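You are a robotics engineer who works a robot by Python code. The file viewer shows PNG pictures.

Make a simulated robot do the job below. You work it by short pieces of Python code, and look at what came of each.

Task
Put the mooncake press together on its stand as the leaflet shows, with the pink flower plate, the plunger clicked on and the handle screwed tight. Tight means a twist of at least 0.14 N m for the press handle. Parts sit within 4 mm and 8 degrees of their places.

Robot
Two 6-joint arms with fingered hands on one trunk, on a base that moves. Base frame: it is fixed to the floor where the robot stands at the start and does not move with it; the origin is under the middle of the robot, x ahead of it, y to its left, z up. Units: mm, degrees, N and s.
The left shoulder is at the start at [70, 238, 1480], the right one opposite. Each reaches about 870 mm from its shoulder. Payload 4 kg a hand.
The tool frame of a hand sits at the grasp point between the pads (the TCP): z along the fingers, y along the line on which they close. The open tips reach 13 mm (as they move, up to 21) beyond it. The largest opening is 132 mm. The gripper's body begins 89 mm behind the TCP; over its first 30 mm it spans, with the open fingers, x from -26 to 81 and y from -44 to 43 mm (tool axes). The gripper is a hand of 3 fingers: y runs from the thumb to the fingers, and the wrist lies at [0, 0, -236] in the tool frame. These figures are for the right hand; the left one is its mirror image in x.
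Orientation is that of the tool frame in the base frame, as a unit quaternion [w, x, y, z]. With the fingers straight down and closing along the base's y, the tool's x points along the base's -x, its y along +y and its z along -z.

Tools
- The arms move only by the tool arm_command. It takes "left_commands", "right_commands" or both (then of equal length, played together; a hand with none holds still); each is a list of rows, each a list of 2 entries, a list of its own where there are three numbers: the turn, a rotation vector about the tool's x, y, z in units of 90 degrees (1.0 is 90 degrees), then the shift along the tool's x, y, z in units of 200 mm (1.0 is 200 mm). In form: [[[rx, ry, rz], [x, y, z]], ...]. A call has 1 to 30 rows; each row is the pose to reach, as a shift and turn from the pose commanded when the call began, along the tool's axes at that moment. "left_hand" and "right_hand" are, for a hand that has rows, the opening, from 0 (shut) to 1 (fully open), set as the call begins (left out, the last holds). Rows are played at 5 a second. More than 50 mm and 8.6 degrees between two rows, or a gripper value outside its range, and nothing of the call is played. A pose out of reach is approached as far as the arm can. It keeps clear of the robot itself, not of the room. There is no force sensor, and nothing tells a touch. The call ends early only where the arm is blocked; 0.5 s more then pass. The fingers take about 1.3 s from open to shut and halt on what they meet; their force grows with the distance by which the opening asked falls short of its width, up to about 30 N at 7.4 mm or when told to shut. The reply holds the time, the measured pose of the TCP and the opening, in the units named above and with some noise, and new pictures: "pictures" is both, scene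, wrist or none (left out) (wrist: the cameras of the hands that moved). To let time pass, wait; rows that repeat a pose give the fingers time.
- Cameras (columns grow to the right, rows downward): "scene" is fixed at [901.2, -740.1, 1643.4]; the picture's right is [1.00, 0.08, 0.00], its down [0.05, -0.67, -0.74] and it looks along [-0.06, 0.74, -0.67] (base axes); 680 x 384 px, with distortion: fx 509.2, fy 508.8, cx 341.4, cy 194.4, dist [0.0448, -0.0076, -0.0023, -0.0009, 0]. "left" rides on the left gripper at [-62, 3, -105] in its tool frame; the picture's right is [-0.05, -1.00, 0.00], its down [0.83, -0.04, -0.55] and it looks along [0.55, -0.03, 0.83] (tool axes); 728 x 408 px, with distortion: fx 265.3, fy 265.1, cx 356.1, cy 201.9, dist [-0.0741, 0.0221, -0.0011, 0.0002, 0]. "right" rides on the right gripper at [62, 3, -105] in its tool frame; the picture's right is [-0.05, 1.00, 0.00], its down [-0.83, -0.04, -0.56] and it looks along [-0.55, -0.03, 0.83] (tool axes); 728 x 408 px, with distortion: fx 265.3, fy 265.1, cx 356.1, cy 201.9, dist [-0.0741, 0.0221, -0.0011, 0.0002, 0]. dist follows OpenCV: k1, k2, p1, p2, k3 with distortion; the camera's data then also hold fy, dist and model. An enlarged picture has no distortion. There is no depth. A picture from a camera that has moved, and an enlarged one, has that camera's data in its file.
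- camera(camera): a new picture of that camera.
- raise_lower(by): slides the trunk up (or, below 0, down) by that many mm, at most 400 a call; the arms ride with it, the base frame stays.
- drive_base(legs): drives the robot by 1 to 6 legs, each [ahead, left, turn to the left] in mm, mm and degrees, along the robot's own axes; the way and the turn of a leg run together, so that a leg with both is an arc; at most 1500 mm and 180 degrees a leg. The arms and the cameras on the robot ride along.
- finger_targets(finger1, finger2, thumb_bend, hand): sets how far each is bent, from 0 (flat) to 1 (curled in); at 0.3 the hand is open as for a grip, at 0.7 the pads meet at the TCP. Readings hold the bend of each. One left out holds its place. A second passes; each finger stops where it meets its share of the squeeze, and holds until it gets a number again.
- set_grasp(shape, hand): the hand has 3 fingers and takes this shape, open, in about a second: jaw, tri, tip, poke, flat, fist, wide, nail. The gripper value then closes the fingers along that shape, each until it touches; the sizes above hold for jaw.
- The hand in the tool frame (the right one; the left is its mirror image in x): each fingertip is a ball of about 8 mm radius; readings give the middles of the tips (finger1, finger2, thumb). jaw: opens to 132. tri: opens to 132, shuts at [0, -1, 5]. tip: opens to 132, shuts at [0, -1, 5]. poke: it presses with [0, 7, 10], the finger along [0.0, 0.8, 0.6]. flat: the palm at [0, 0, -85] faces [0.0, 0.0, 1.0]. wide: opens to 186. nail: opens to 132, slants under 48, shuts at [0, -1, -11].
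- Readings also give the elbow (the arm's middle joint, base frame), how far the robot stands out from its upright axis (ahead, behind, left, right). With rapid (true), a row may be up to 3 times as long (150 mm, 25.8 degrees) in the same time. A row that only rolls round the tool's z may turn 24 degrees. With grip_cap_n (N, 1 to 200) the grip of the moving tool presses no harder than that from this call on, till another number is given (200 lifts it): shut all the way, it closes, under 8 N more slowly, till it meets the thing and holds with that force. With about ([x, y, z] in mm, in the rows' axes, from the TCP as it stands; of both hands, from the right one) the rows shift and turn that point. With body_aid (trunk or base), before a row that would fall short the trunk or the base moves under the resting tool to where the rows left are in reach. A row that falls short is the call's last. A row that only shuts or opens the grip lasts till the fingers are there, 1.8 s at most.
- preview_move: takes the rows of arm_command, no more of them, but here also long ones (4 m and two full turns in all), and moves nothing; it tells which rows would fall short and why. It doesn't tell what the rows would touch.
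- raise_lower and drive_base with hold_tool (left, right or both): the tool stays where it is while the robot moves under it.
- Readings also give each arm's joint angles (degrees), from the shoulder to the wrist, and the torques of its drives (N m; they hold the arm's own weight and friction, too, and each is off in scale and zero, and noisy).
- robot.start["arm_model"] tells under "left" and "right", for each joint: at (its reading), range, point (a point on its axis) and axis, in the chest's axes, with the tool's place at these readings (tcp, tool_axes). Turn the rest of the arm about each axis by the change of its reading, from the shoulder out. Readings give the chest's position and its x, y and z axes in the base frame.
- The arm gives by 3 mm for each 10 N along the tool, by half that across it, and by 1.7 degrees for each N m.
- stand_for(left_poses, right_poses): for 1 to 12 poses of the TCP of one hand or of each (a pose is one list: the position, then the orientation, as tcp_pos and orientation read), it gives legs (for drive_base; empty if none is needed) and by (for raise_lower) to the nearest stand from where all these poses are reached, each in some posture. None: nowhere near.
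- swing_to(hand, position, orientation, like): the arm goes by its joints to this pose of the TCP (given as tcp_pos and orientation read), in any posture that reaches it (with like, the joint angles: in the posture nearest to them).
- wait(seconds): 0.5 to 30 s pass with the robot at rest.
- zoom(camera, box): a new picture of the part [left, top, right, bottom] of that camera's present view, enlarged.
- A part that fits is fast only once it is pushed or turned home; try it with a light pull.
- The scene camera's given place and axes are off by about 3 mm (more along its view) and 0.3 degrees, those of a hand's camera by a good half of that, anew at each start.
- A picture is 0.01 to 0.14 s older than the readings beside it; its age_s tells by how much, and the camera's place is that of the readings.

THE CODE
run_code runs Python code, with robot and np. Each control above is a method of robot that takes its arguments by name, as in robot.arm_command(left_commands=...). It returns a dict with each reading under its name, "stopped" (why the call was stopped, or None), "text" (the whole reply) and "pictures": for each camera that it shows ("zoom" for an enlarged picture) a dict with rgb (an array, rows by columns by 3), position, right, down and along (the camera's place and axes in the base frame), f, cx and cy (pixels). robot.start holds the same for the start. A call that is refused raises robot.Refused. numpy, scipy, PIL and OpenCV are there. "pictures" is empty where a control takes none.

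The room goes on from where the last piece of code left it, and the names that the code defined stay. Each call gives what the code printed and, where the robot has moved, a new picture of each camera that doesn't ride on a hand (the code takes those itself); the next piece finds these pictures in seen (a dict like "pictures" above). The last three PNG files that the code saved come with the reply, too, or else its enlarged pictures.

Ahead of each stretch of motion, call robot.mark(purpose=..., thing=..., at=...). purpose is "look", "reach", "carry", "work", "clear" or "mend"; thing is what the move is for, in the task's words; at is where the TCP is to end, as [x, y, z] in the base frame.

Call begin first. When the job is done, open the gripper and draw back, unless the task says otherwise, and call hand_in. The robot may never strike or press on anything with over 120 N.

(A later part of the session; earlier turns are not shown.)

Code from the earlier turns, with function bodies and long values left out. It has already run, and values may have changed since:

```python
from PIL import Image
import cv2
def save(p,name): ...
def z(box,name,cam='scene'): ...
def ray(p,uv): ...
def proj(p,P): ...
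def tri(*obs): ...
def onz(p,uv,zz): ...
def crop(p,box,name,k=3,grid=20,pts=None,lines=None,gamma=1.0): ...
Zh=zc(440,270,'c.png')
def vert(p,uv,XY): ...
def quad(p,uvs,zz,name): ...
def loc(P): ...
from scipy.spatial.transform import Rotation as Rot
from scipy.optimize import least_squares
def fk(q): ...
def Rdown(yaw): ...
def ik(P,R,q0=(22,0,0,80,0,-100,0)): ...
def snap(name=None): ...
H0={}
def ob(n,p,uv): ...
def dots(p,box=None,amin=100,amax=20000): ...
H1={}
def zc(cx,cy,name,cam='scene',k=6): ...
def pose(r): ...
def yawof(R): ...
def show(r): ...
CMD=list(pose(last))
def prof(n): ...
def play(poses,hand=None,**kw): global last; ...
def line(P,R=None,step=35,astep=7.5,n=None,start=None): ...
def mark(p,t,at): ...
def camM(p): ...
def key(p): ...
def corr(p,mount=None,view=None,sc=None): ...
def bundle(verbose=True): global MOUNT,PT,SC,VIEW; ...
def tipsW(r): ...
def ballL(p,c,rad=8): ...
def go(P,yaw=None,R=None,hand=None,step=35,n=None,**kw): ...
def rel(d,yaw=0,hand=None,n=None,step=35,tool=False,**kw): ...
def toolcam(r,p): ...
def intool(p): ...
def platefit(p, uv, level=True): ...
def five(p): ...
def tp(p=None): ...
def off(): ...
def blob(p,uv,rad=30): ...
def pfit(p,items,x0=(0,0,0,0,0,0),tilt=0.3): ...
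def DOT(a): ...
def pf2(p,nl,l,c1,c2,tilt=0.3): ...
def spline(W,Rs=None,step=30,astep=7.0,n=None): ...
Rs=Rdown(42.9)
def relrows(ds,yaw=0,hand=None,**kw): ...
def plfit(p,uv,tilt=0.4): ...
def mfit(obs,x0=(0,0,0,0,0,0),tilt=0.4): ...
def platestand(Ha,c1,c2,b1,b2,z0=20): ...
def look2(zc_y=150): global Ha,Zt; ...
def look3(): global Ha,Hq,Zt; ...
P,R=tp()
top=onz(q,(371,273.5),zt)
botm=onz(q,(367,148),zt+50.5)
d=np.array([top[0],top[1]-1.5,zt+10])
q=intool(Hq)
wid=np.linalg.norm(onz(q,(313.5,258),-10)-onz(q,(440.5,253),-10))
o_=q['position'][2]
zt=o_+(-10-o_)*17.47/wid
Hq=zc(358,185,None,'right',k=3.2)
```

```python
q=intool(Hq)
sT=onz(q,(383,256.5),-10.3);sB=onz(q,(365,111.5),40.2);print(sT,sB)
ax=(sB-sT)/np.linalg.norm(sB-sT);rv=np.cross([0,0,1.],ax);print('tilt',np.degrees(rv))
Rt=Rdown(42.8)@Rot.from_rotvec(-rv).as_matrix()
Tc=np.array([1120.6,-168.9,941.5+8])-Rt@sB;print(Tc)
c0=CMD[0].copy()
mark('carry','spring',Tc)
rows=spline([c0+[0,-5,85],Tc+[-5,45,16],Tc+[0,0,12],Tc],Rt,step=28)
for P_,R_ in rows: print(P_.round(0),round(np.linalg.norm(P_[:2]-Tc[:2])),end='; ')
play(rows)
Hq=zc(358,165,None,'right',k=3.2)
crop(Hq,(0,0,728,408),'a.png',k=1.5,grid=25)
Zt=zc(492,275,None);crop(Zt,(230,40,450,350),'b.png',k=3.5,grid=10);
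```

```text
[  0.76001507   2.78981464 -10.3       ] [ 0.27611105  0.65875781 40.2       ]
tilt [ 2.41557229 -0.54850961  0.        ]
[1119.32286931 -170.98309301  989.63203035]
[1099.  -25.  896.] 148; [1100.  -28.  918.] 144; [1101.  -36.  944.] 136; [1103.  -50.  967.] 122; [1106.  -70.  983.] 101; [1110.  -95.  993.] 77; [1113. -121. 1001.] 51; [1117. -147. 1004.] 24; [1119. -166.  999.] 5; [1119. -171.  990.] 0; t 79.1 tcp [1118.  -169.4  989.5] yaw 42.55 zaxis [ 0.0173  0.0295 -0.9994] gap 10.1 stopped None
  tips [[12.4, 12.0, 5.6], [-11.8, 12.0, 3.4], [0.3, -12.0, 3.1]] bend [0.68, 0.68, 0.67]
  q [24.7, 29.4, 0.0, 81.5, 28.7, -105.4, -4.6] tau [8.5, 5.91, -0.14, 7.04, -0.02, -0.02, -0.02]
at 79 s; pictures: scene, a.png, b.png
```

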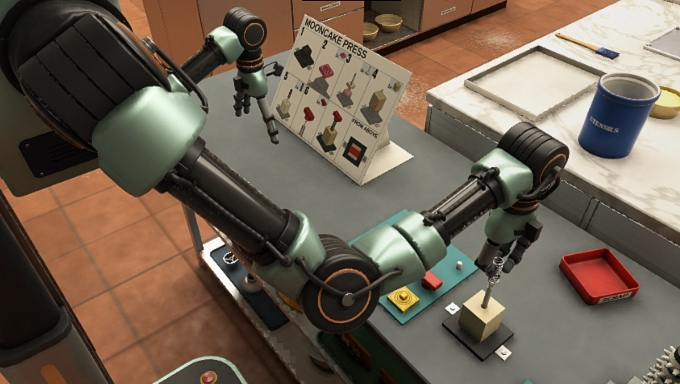

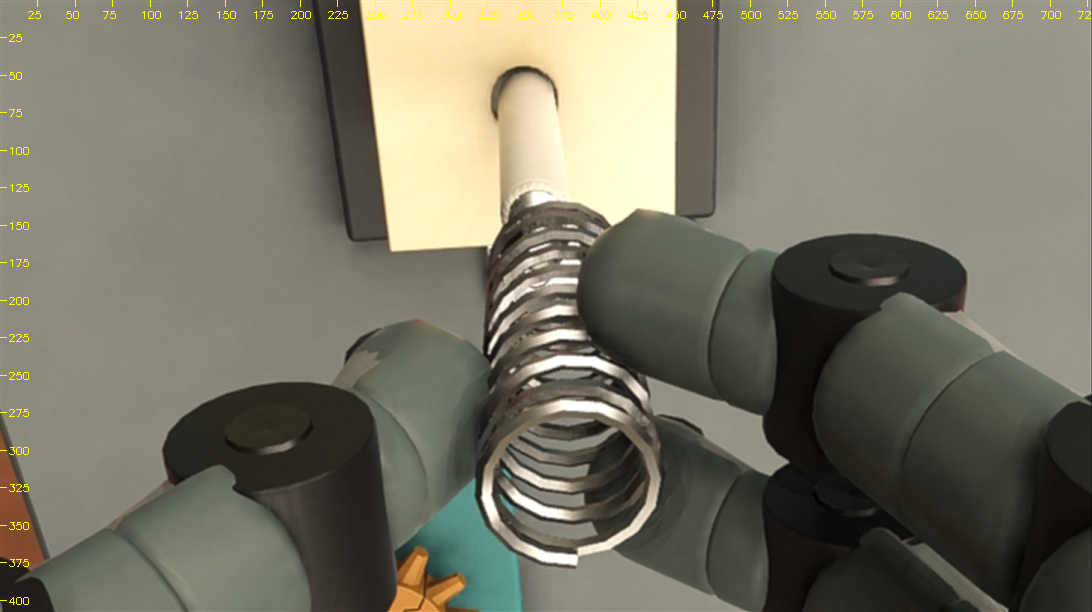

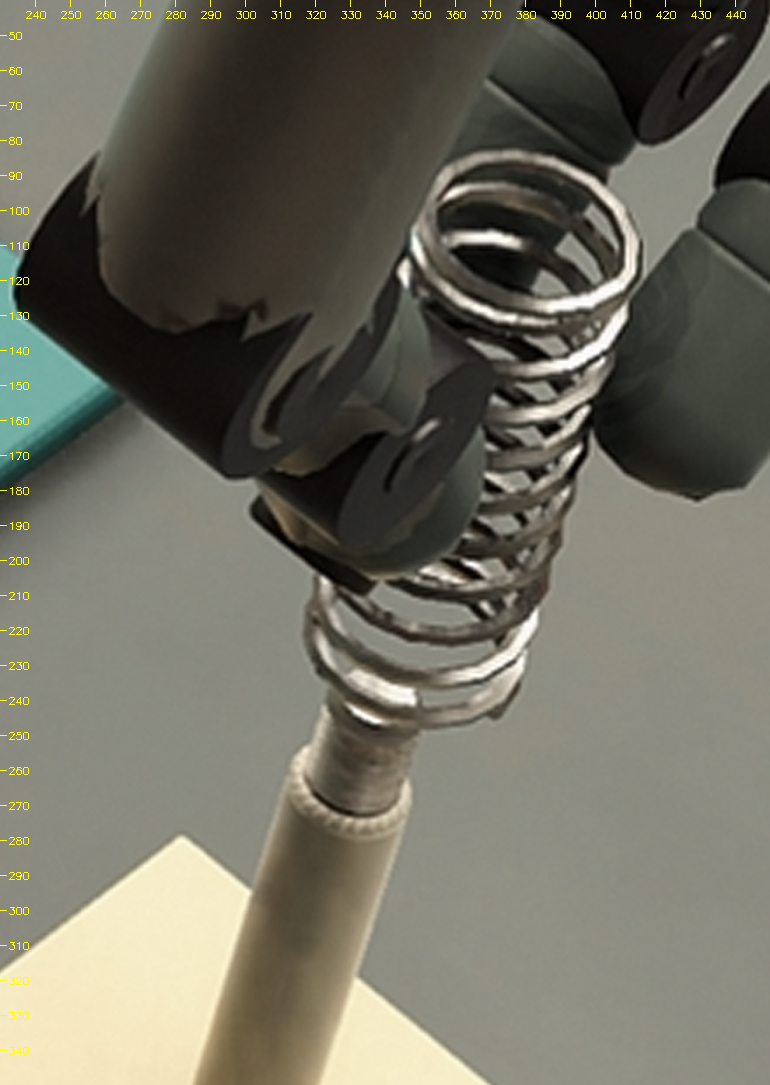

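```python
q=intool(Hq);P,R=tp()
sT=onz(q,(379,322),-10.3);sB=onz(q,(370,177),40.2);print('spring',sT,sB)
Hs2=zc(355,100,None,'right',k=3.2);crop(Hs2,(0,0,728,408),'a.png',k=1.5,grid=25)
dn=R.T@np.array([0,0,-1.]);print('down in tool',dn)
hole=onz(q,(349,67),P[2]-873.8);rt=hole-dn*67.3;print('hole',hole,'rod top',rt,proj(q,rt),'rod at spring bottom height',rt-dn*(rt[2]-40.2))
qs=corr(Zt);r1=onz(qs,(338,237),941);b1=onz(qs,(348,223),941+rt[2]-40.2);t1=onz(qs,(380,109),941+rt[2]+10.3)
print('scene bottom-rod',Rs.T@(b1-r1),'top-rod',Rs.T@(t1-r1))
```

```text
spring [  0.5076434    2.23824549 -10.3       ] [-3.21551150e-02  1.59571356e+00  4.02000000e+01]
down in tool [-0.01032857 -0.03342211  0.99938795]
hole [ -0.89167925  -3.0824462  114.12425788] rod top [-0.19656655 -0.83313804 46.86544856] [[357.24685115 164.53924289]] rod at spring bottom height [-0.127722   -0.61036467 40.20407956]
scene bottom-rod [-1.08975656  1.02290986 -6.66544856] top-rod [ -0.60386798  -0.55646179 -57.16544856]
at 79 s; pictures: a.png
```

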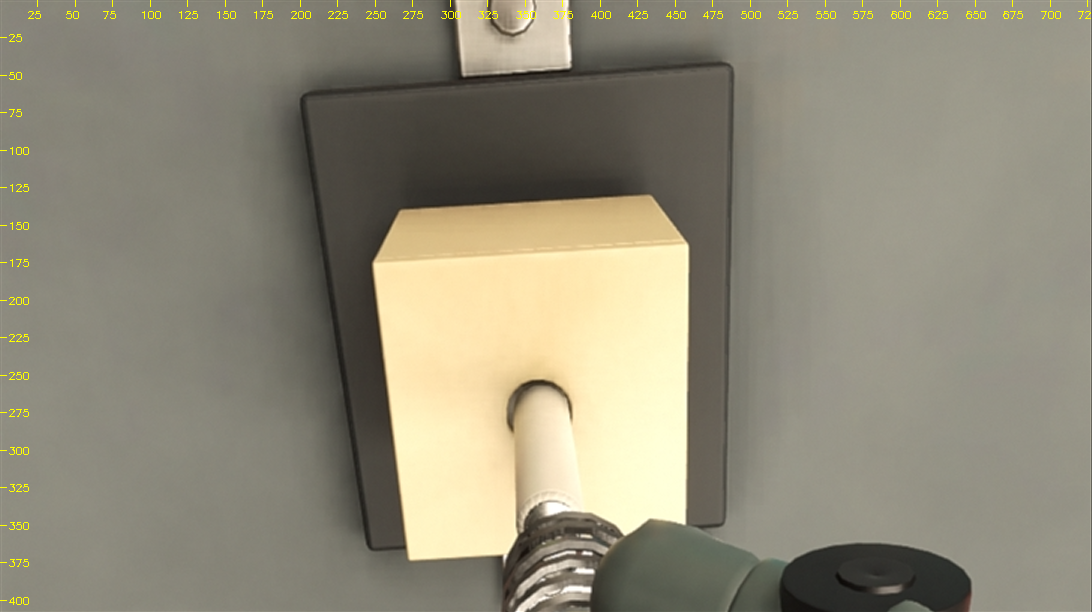

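```python
Rn=CMD[1]@Rot.from_rotvec(np.radians([1.1,0,0])).as_matrix()
dxy=Rs@np.array([0.3,-1.0,0])
mark('carry','spring',tp()[0]+[0,0,-34])
play([(CMD[0]+dxy+[0,0,-dz],Rn) for dz in (1,5,11,19,27,34)])
Hq=zc(358,165,None,'right',k=3.2)
crop(Hq,(0,0,728,408),'a.png',k=1.5,grid=25)
Zt=zc(490,285,None);crop(Zt,(230,40,450,350),'b.png',k=3.5,grid=10);
```

```text
t 80.7 tcp [1116.3 -171.7  957.6] yaw 42.45 zaxis [ 0.0078  0.0228 -0.9997] gap 10.0 stopped None
  tips [[12.4, 12.0, 5.6], [-11.7, 12.0, 4.6], [0.3, -12.0, 3.1]] bend [0.68, 0.68, 0.67]
  q [23.6, 27.7, 0.0, 77.6, 26.6, -101.4, -6.2] tau [8.82, 6.43, 0.5, 7.64, 0.06, -0.06, 0.04]
at 81 s; pictures: scene, a.png, b.png
```

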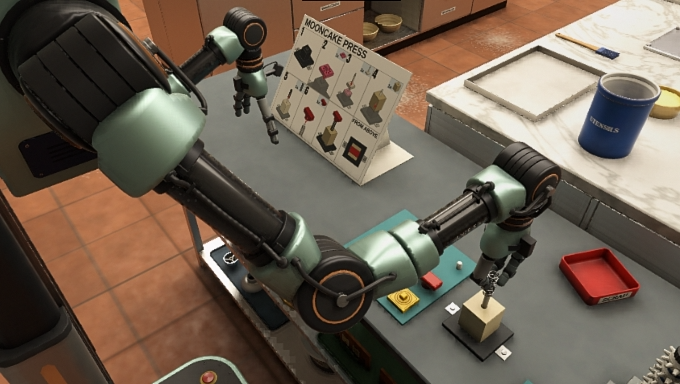

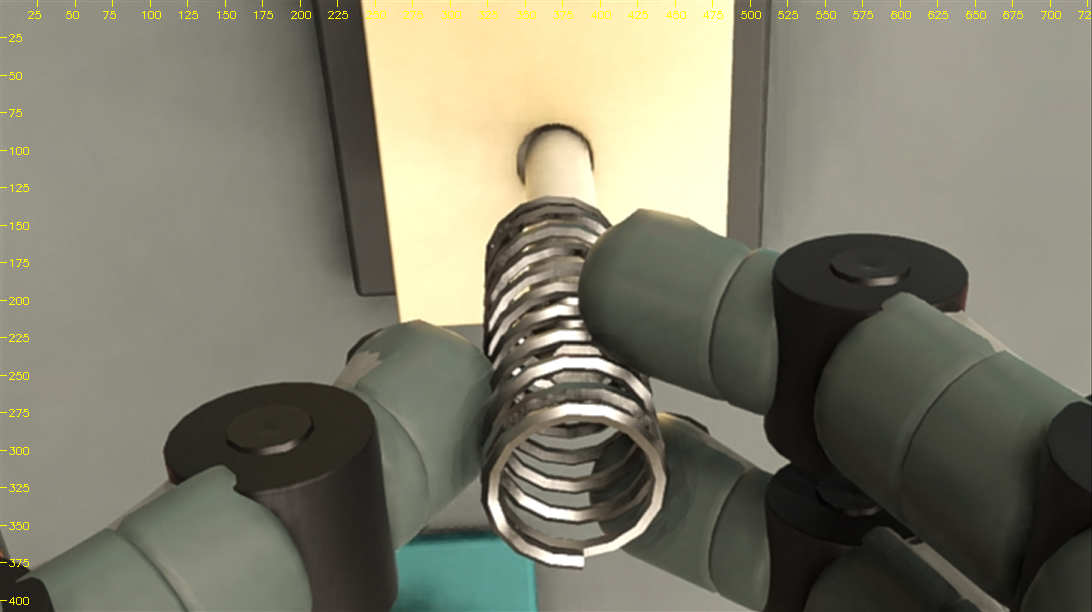

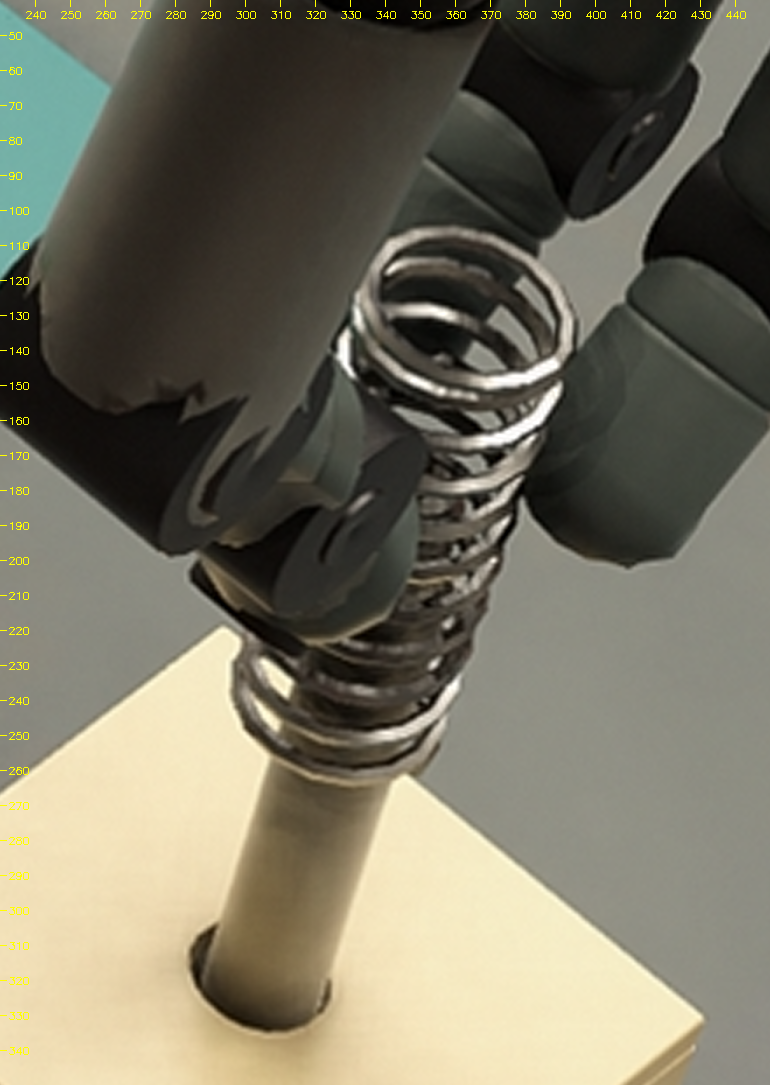

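```python
dxy=Rs@np.array([-0.2,0.8,0])
mark('carry','spring',tp()[0]+[0,0,-40])
play([(CMD[0]+dxy+[0,0,-dz],CMD[1]) for dz in (4,12,21,30,36,40)])
Hq=zc(358,185,None,'right',k=2.8)
crop(Hq,(0,0,728,408),'a.png',k=1.5,grid=25)
Zt=zc(488,292,None);crop(Zt,(230,40,450,350),'b.png',k=3.5,grid=10);
```

```text
t 82.1 tcp [1117.8 -172.2  918.6] yaw 42.45 zaxis [ 0.0078  0.0228 -0.9997] gap 10.0 stopped None
  tips [[12.4, 12.0, 5.6], [-11.7, 12.0, 4.6], [0.3, -12.0, 3.1]] bend [0.68, 0.68, 0.67]
  q [23.2, 25.9, 0.0, 71.9, 24.6, -95.6, -8.2] tau [6.93, 4.71, 0.27, 6.06, -0.08, 0.04, -0.05]
at 82 s; pictures: scene, a.png, b.png
```

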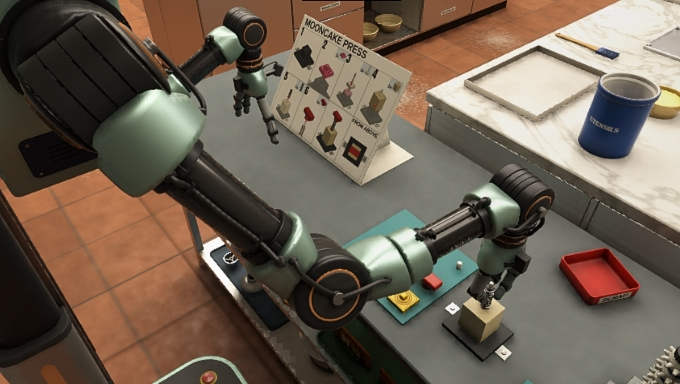

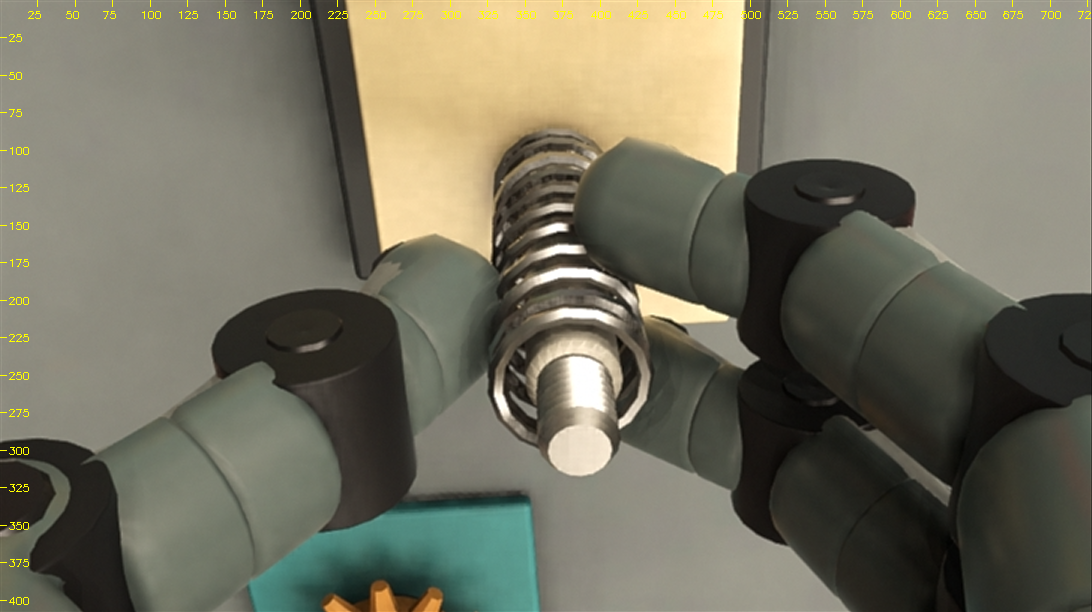

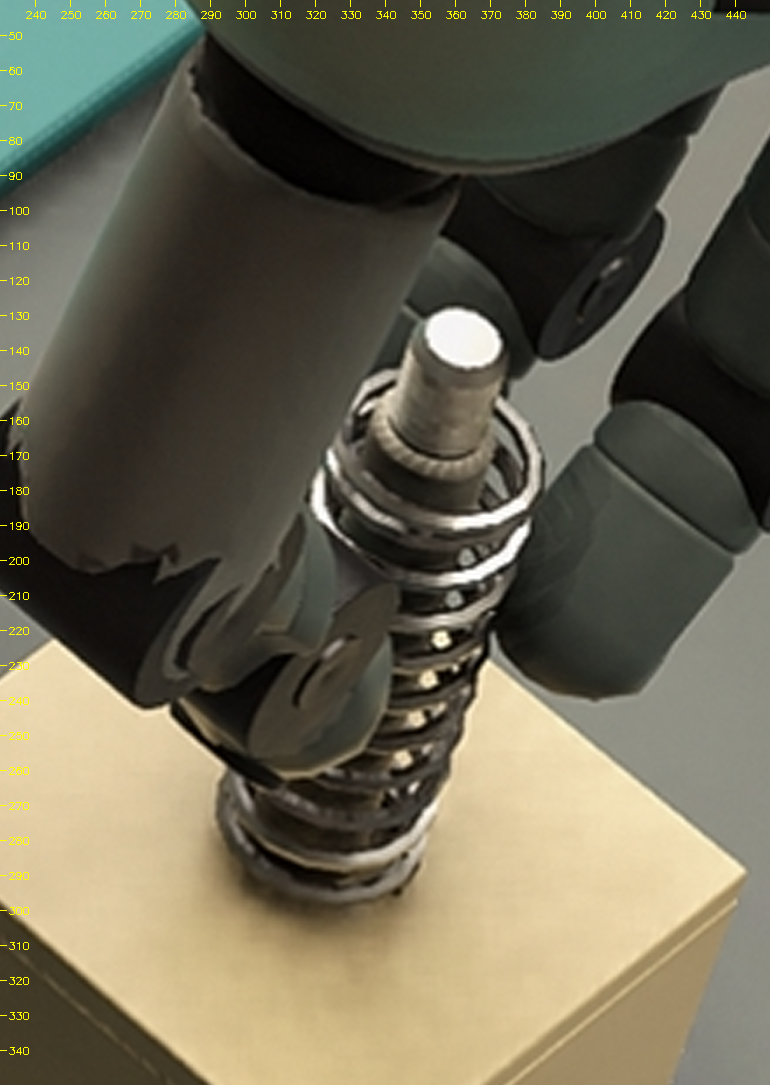

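```python
mark('clear','spring',tp()[0])
play([tuple(CMD)],hand=46/132,grip_cap_n=15)
Hr=zc(360,215,None,'right',k=5);rodP=tp()
HC=onz(corr(Zh),(275,232),834.6);print('handle',HC)
T=np.array([HC[0],HC[1],860]);o=np.array([-1.5,0,0.5])
mark('reach','handle',T)
c0=CMD[0].copy();Rg=Rdown(43.5)
play(spline([c0+Rs@[12,0,-10],c0+Rs@[85,0,-8],T-o+[0,0,30],T-o],Rg,step=26))
v=snap('v.png')
Hq=zc(358,160,None,'right',k=3.2)
crop(Hq,(0,0,728,408),'a.png',k=1.5,grid=25)
Zt=zc(486,300,'b.png',k=4.5)
```

```text
t 83.5 tcp [1118.3 -172.5  916.2] yaw 42.45 zaxis [ 0.0078  0.0228 -0.9997] gap 46.0 stopped None
  tips [[12.7, 30.9, 4.6], [-11.8, 32.0, 5.1], [0.0, -32.1, 3.8]] bend [0.56, 0.56, 0.56]
  q [23.2, 25.8, 0.0, 71.7, 24.5, -95.3, -8.3] tau [8.48, 5.71, -0.01, 7.03, 0.1, -0.07, 0.05]
handle [1030.07951514  -76.2535886   834.6       ]
t 85.6 tcp [1029.9  -77.5  860.3] yaw 43.59 zaxis [-1.8e-03  8.0e-04 -1.0e+00] gap 46.1 stopped None
  tips [[12.7, 30.9, 4.6], [-11.8, 32.0, 5.1], [0.0, -32.1, 3.8]] bend [0.56, 0.56, 0.56]
  q [20.7, 8.3, 0.0, 71.7, 7.9, -92.5, -4.0] tau [7.71, 2.32, 0.24, 8.31, 0.17, -0.05, 0.01]
at 86 s; pictures: scene, v.png, a.png, b.png
```

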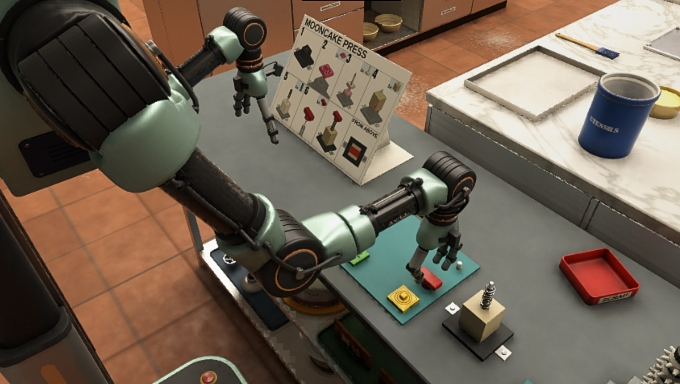

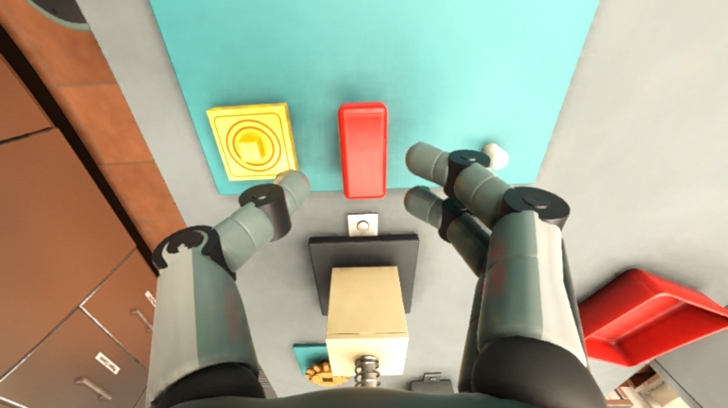

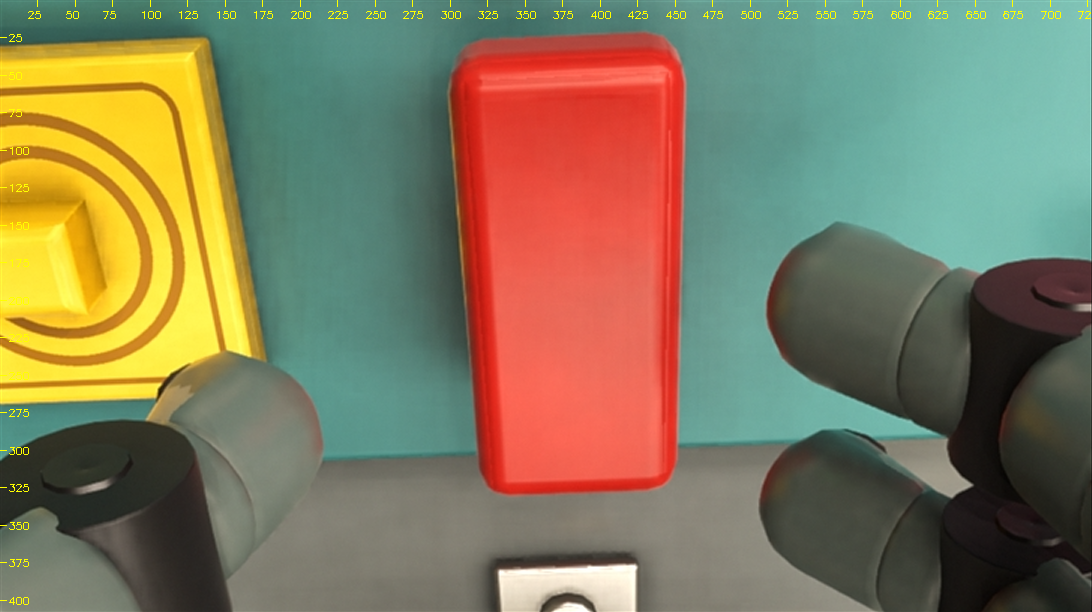

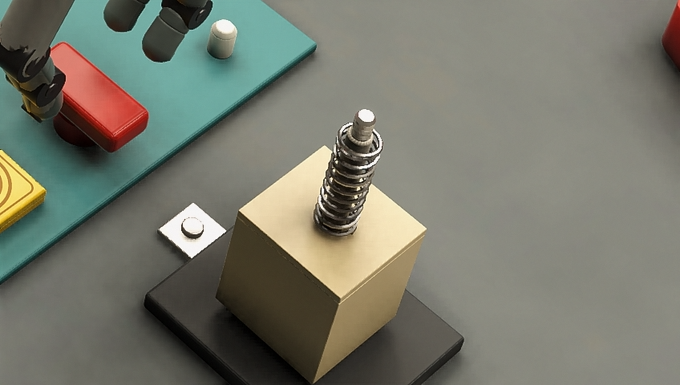

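```python
def redcontour(p,thr=0.5,box=None,seed=None):
    im=p['rgb'].astype(np.float32);k=3
    s=(im[...,0]-im[...,1])/(im[...,0]+im[...,1]+20)
    s=cv2.resize(cv2.GaussianBlur(s,(0,0),0.8),None,fx=k,fy=k,interpolation=cv2.INTER_LINEAR)
    m=(s>thr).astype(np.uint8);m=cv2.morphologyEx(m,cv2.MORPH_OPEN,np.ones((9,9),np.uint8))
    cs,_=cv2.findContours(m,cv2.RETR_EXTERNAL,cv2.CHAIN_APPROX_NONE)
    if seed is None: c=max(cs,key=cv2.contourArea)
    else: c=[c for c in cs if cv2.pointPolygonTest(c,(seed[0]*k,seed[1]*k),False)>0][0]
    return ((c[:,0,:]+0.5)/k-0.5)[::20]
fib=np.array([[np.sqrt(1-zz*zz)*np.cos(i*2.39996),np.sqrt(1-zz*zz)*np.sin(i*2.39996),zz] for i,zz in enumerate(np.linspace(-1,1,300))])
def barpts(L,W,Tk,r):
    return np.sign(fib)*[L/2-r,W/2-r,Tk/2-r]+r*fib+[0,0,Tk/2]
from scipy.spatial import ConvexHull
def sdist(uv,pts):
    E=ConvexHull(uv).equations;return (pts@E[:,:2].T+E[:,2]).max(1)
def hubpts(rh,Tk,Ht):
    t=np.linspace(0,2*np.pi,48,endpoint=False);c=np.c_[rh*np.cos(t),rh*np.sin(t),0*t]
    return np.r_[c+[0,0,Tk-1],c+[0,0,Ht]]
views=[(corr(H0['handle']),(370,210)),(corr(H1['handle']),(370,230)),(corr(Zh),(275,232)),(corr(Hq,view=np.zeros(6)),(378,180))]
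Cs=[redcontour(p,0.15,seed=s) for p,s in views]
def f(x):
    R=Rdown(x[3]);res=[]
    for i,((p,s),c) in enumerate(zip(views,Cs)):
        o=x[:3]+x[10+3*i:13+3*i]
        d1=sdist(proj(p,barpts(*x[4:8])@R.T+o),c);d2=sdist(proj(p,hubpts(x[8],x[6],x[9])@R.T+o),c)
        res.append(np.minimum(d1,d2)/1.0)
    return np.r_[np.concatenate(res),x[10:]/np.array([.3]*6+[.7]*6)*3,(x[2]-x[9]-805.3)/0.3]
s=least_squares(f,np.r_[1030,-76,835,43.5,56,24,14,3,10,29.5,np.zeros(12)],loss='soft_l1',diff_step=None,x_scale=1.0)
print(s.x.round(2),np.percentile(np.abs(s.fun),[50,90,99]))
hx=s.x
ims=[]
for i,((p,sd),c) in enumerate(zip(views,Cs)):
    im=p['rgb'].copy();R=Rdown(hx[3]);o=hx[:3]+hx[10+3*i:13+3*i]
    for X in (barpts(*hx[4:8]),hubpts(hx[8],hx[6],hx[9])):
        u=proj(p,X@R.T+o);u=u[ConvexHull(u).vertices];cv2.polylines(im,[np.round(u*16).astype(np.int32)],True,(0,255,255),1,cv2.LINE_AA,4)
    for u in c: cv2.circle(im,(int(round(u[0])),int(round(u[1]))),1,(0,0,255),-1)
    ims.append(cv2.copyMakeBorder(im,0,409-im.shape[0],0,728-im.shape[1],0))
Image.fromarray(np.vstack([np.hstack(ims[:2]),np.hstack(ims[2:])])).save('a.png')
```

```text
[ 1.03056e+03 -7.23100e+01  8.31540e+02  4.32400e+01  5.65400e+01
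  2.53200e+01  1.20200e+01  3.95000e+00  9.11000e+00  3.03700e+01
  2.00000e-01  0.00000e+00 -8.00000e-02 -6.00000e-02  9.00000e-02
  7.00000e-02 -1.10000e-01 -5.20000e-01 -1.30000e-01  0.00000e+00
 -1.86000e+00  1.20000e-01] [ 0.95127107  4.73197989 21.14159365]
at 86 s; pictures: a.png
```

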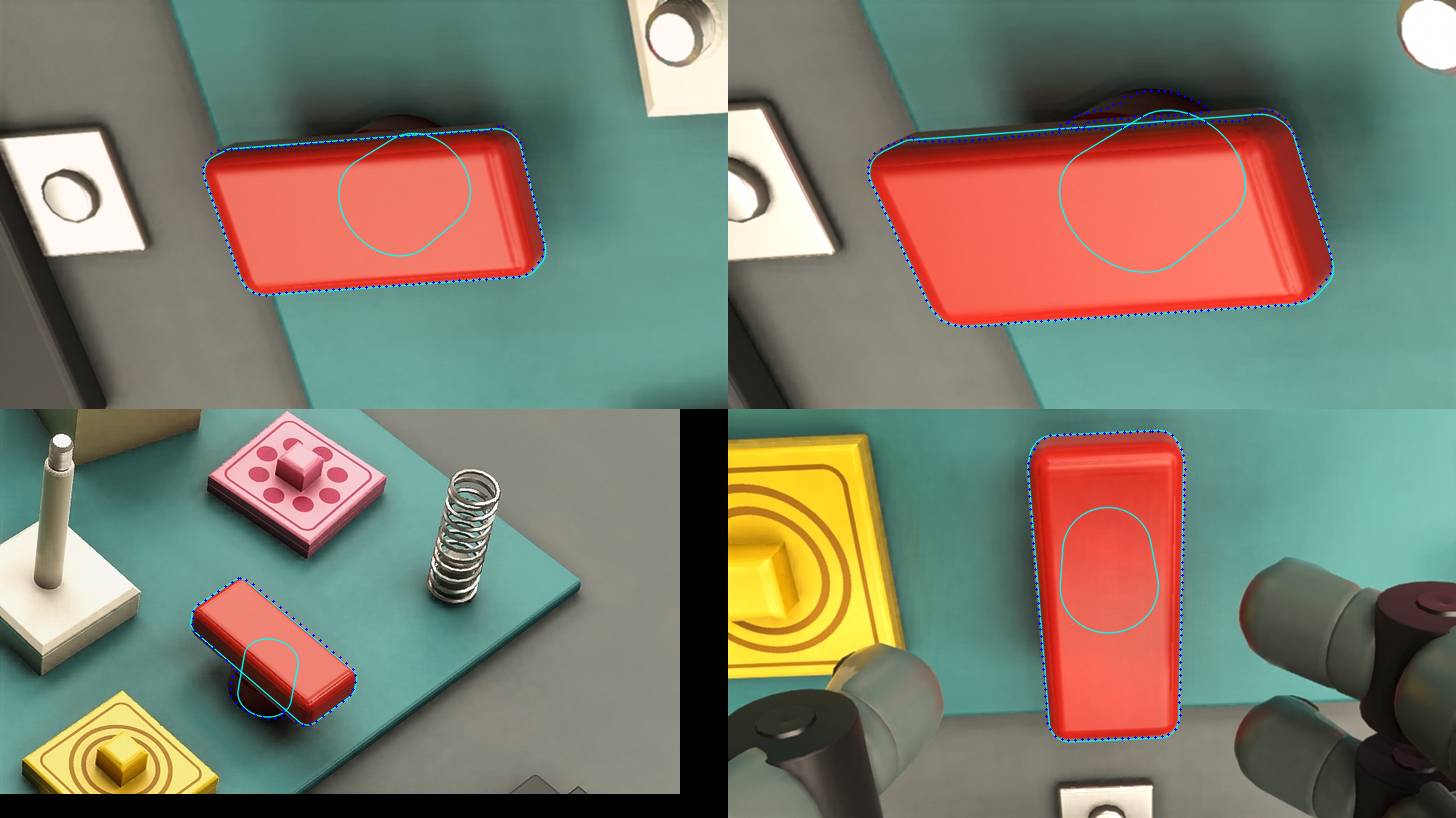

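```python
ims=[crop(H0['handle'],(190,90,560,190),None,k=2.8,grid=10*2,gamma=0.5),crop(H1['handle'],(180,70,550,170),None,k=2.8,grid=20,gamma=0.5),crop(Zh,(100,160,470,330),None,k=2.8,grid=20,gamma=0.5)]
Image.fromarray(np.vstack(ims)).save('a.png')
```

```text
at 86 s; pictures: a.png
```

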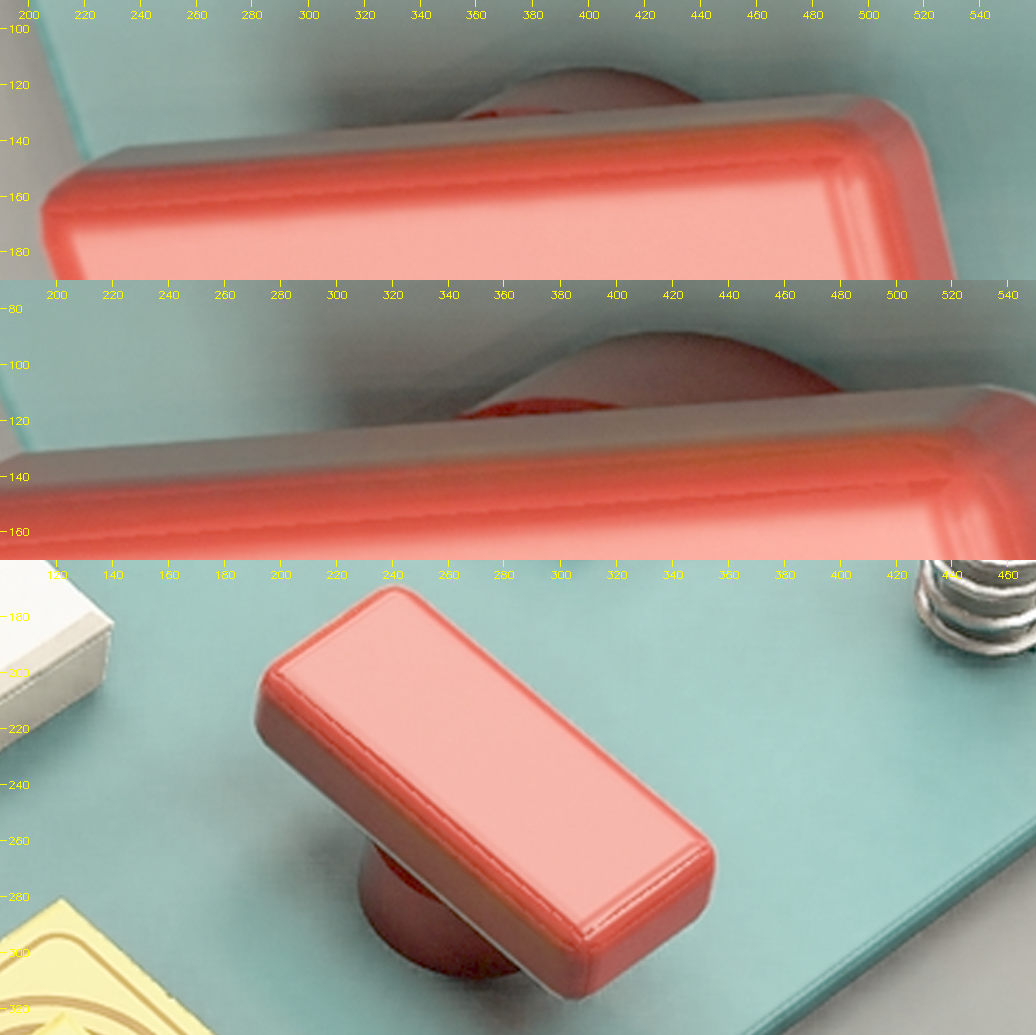

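```python
C0=Cs[0][Cs[0][:,1]>160];C1=Cs[1][Cs[1][:,1]>165]
C2=np.array([u for u in Cs[2] if not (u[0]<296 and u[1]>250)])
barC=[np.r_[C0,[(240,142),(280,139),(330,135),(440,126.5),(480,123.8)]],np.r_[C1,[(200,131),(250,127),(300,123),(340,119.5),(490,109.5),(520,107.7)]],np.r_[C2,[(230,259),(260,285),(285,306)]],Cs[3]]
hubC=[np.array([(403,114),(420,116.5),(436,123.5),(385,115.5)]),np.array([(420,88.5),(445,91.5),(465,100),(478,107.5),(400,90.5)]),np.array([(228,276),(232,290),(245,302.5),(260,308.5),(275,309)]),np.zeros((0,2))]
def f(x):
    R=Rdown(x[3]);res=[]
    for i,(p,s) in enumerate(views):
        o=x[:3]+x[10+3*i:13+3*i]
        res.append(sdist(proj(p,barpts(*x[4:8])@R.T+o),barC[i])/2.0)
        if len(hubC[i]): res.append(sdist(proj(p,hubpts(x[8],x[6],x[9])@R.T+o),hubC[i])/1.0)
    return np.r_[np.concatenate(res),x[10:]/np.array([.3]*6+[.6]*6),(x[2]-x[9]-805.3)/0.3]
s=least_squares(f,np.r_[1030,-76,835,43.5,56,24,14,3,11,29.5,np.zeros(12)]);hx=s.x
np.set_printoptions(suppress=True,linewidth=160)
print(s.x.round(2),np.percentile(np.abs(s.fun),[50,90,99]))
HB=barpts(*hx[4:8])
def hfit(p,c,x0,tilt=0.4,sz=None):
    q=intool(p)
    def g(x):
        return np.r_[sdist(proj(q,Rot.from_rotvec(np.radians(x[3:])).apply(HB)+x[:3]),c)/2,x[3:5]/tilt]
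    s=least_squares(g,np.array(x0,float),loss='soft_l1',f_scale=0.7);return s.x.round(2),np.percentile(np.abs(s.fun),90).round(1)
print(hfit(Hq,Cs[3],(0,0,27,0,0,0)))
```

```text
[1030.33  -72.76  832.43   43.1    55.52   25.64   14.34    4.06   12.89   27.22   -0.02    0.15    0.13   -0.07    0.22   -0.11    0.13   -0.09   -0.11
    0.2    -1.39   -0.31] [0.0945513  0.36990981 0.8036014 ]
(array([ 3.33,  3.72, 27.45, -0.03, -0.1 ,  0.5 ]), np.float64(0.2))
at 86 s; pictures: none, as the robot has not moved
```

```python
xh,_=hfit(Hq,Cs[3],(0,0,27,0,0,0))
d=np.array([xh[0],xh[1]+0.2,xh[2]+2.8])
mark('reach','handle',tp()[0]+CMD[1]@d)
relrows([[d[0]*.7,d[1]*.7,5],[d[0],d[1],14],[d[0],d[1],23],[d[0],d[1],d[2]-2],d],yaw=-xh[5],hand=40/132)
Hq=zc(358,180,None,'right',k=2.8)
c=redcontour(Hq,0.15,seed=(364,204));xh,e_=hfit(Hq,c,(0,0,-3,0,0,0));print(xh,e_)
def drawh(p,x,name,c=None):
    im=p['rgb'].copy();u=proj(intool(p),Rot.from_rotvec(np.radians(x[3:])).apply(HB)+x[:3]);u=u[ConvexHull(u).vertices]
    cv2.polylines(im,[np.round(u*16).astype(np.int32)],True,(0,255,255),1,cv2.LINE_AA,4)
    if c is not None:
        for u in c: cv2.circle(im,(int(round(u[0])),int(round(u[1]))),1,(0,0,255),-1)
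    Image.fromarray(im).save(name)
drawh(Hq,xh,'a.png',c)
Zt=zc(430,268,'b.png')
```

```text
t 87.0 tcp [1028.9  -69.7  831.7] yaw 43.08 zaxis [-0.0026 -0.001  -1.    ] gap 40.5 stopped None
  tips [[12.0, 27.9, 4.7], [-12.0, 27.2, 5.0], [-0.2, -28.9, 3.6]] bend [0.58, 0.58, 0.58]
  q [22.1, 7.0, 0.0, 64.6, 6.6, -86.9, -4.0] tau [9.05, 1.26, 0.66, 7.32, 0.0, -0.04, 0.07]
[-1.92  0.2  -1.18 -0.02 -0.13 -0.03] 0.3
at 87 s; pictures: scene, a.png, b.png
```

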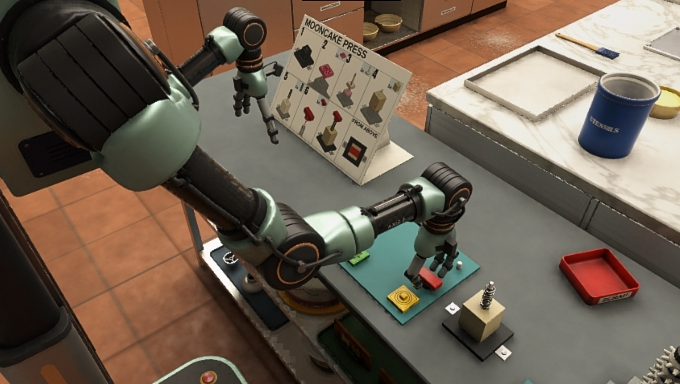

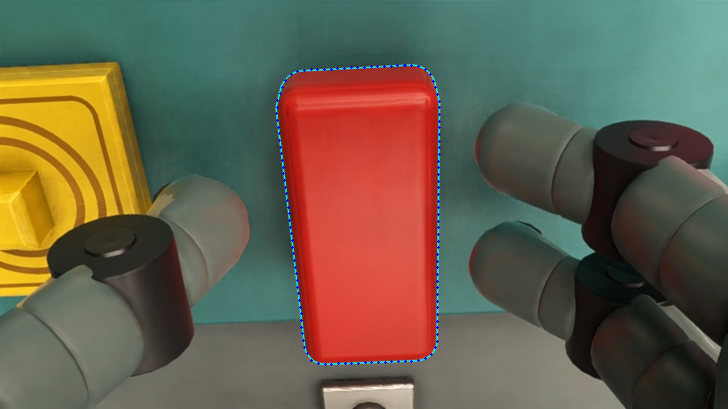

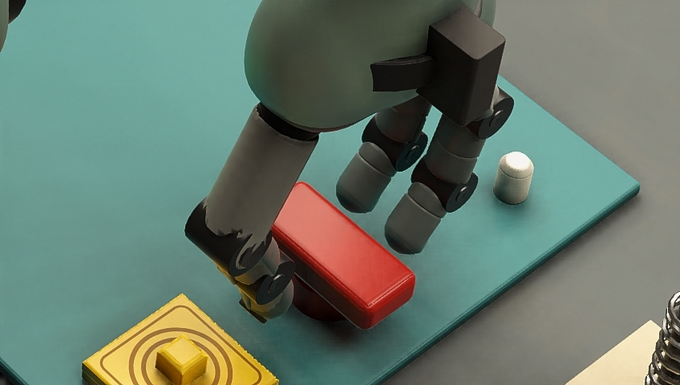

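```python
mark('reach','handle',tp()[0]+CMD[1]@[-1.7,0.3,1.5])
relrows([[-1.7,0.3,1.5]]*5,hand=0.0,grip_cap_n=15)
Hq=zc(358,180,None,'right',k=2.8)
c=redcontour(Hq,0.15,seed=(364,204));xh,e_=hfit(Hq,c,(0,0,-3,0,0,0));print(xh,e_)
drawh(Hq,xh,'a.png',c)
Zt=zc(430,268,'b.png')
```

```text
t 88.4 tcp [1029.5  -72.1  828.8] yaw 43.08 zaxis [-0.0026 -0.001  -1.    ] gap 23.5 stopped None
  tips [[12.5, 17.6, 4.7], [-11.9, 18.2, 5.3], [0.1, -20.0, 3.9]] bend [0.64, 0.64, 0.63]
  q [22.2, 7.2, 0.0, 64.1, 6.8, -86.4, -4.1] tau [8.3, 1.44, 0.14, 7.38, 0.01, -0.06, 0.01]
[-0.37 -0.38 -4.16  0.21  0.6  -2.33] 0.6
at 88 s; pictures: scene, a.png, b.png
```

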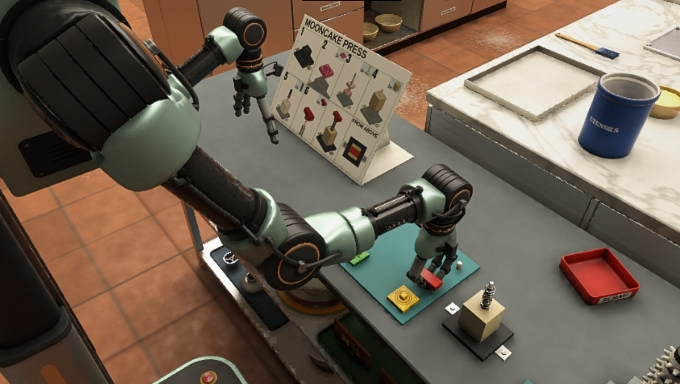

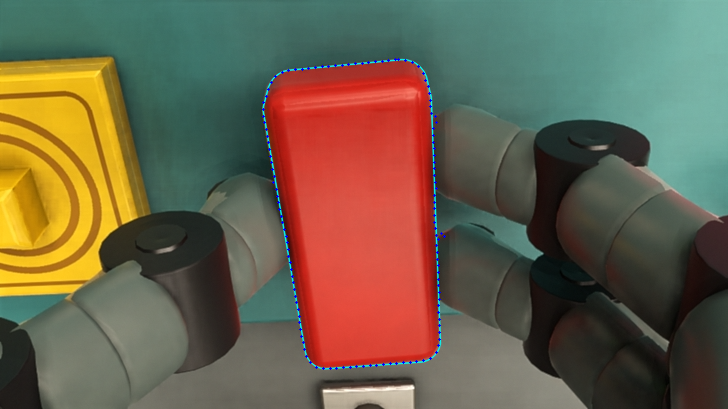

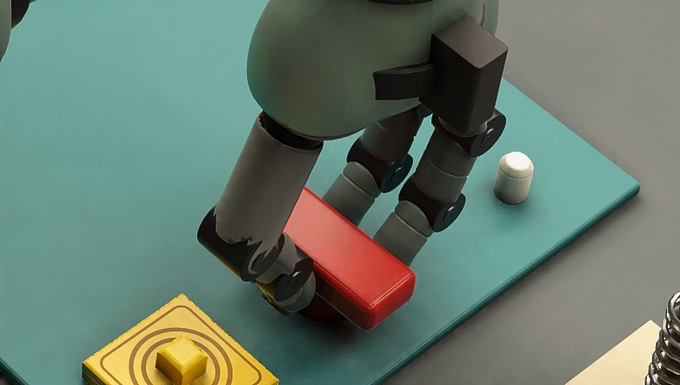

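```python
mark('carry','handle',tp()[0]+[0,0,30])
play([(CMD[0]+[0,0,d],CMD[1]) for d in (3,9,19,30)])
Hq=zc(358,180,None,'right',k=2.8)
c=redcontour(Hq,0.15,seed=(364,204));xh,e_=hfit(Hq,c,(0,0,-3,0,0,0),tilt=1.0);print(xh,e_)
drawh(Hq,xh,'a.png',c)
Zt=zc(430,262,'b.png')
```

```text
t 89.7 tcp [1030.6  -73.2  860.9] yaw 43.08 zaxis [-0.0045 -0.0002 -1.    ] gap 23.5 stopped None
  tips [[12.6, 17.8, 4.6], [-11.9, 18.2, 5.3], [0.1, -20.0, 3.9]] bend [0.64, 0.64, 0.63]
  q [21.4, 7.9, 0.0, 70.7, 7.5, -92.2, -3.5] tau [8.71, 1.93, 0.39, 7.78, 0.16, -0.15, -0.05]
[-0.41 -0.47 -4.19  1.26  0.14 -2.27] 0.6
at 90 s; pictures: scene, a.png, b.png
```

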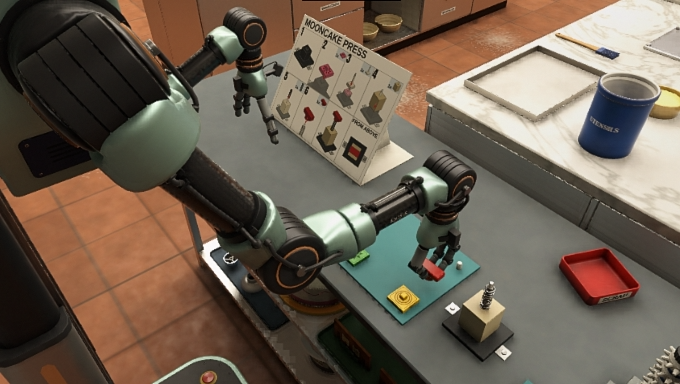

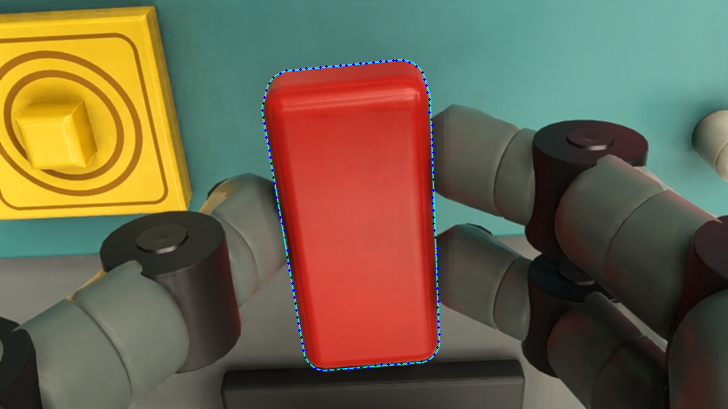

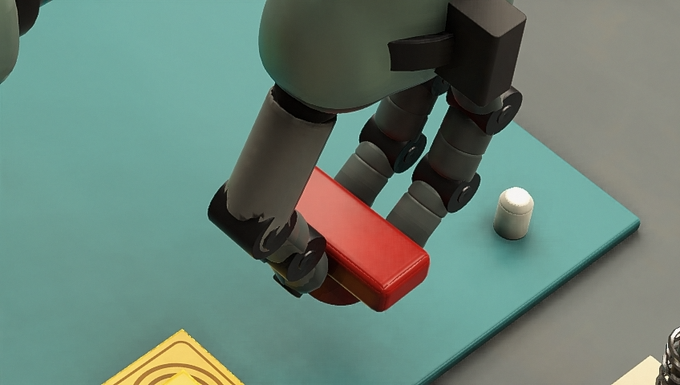

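```python
Zrod=zc(486,305,None)
Rt=Rdown(42.8+xh[5])
hb=np.array([xh[0],xh[1]-0.2,-3.8+27.2])
Tc=np.array([1120.6,-168.9,941.0+9])-Rt@hb;print(Tc)
c0=CMD[0].copy()
mark('carry','handle',Tc)
rows=spline([c0+[3,-3,95],Tc+[-30,32,16],Tc+[0,0,12],Tc],Rt,step=28)
for P_,R_ in rows: print(P_.round(0),round(np.linalg.norm(P_[:2]-Tc[:2])),end='; ')
play(rows)
Hq=zc(358,180,None,'right',k=2.8)
c=redcontour(Hq,0.2,seed=(364,204));xh,e_=hfit(Hq,c,(0,0,-3,0,0,0),tilt=1.0);print(xh,e_)
Ha=zc(356,100,None,'right',k=3.6);crop(Ha,(0,0,728,408),'a.png',k=1.5,grid=25)
Zt=zc(492,280,None);crop(Zt,(200,20,470,350),'b.png',k=3.3,grid=10,gamma=0.8)
crop(Zrod,(200,20,470,380),'c.png',k=3,grid=10);
```

```text
[1120.84280719 -168.15297613  973.4       ]
[1034.  -73.  871.] 129; [1036.  -74.  893.] 127; [1039.  -78.  918.] 121; [1045.  -85.  943.] 112; [1056.  -97.  963.] 97; [1071. -114.  976.] 74; [1088. -132.  984.] 49; [1105. -151.  988.] 23; [1118. -165.  982.] 5; [1121. -168.  973.] 0; t 92.2 tcp [1119.9 -171.4  976.4] yaw 40.82 zaxis [-0.0036  0.0017 -1.    ] gap 23.5 stopped None
  tips [[12.6, 17.8, 4.6], [-11.9, 18.2, 5.3], [0.1, -20.0, 3.9]] bend [0.64, 0.64, 0.63]
  q [25.8, 27.9, 0.0, 78.0, 26.0, -105.0, -4.4] tau [8.22, 5.84, 0.36, 7.29, -0.06, -0.05, 0.14]
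[-0.4  -0.55 -4.09  1.68  0.74 -1.84] 4.8
at 92 s; pictures: scene, a.png, b.png, c.png
```

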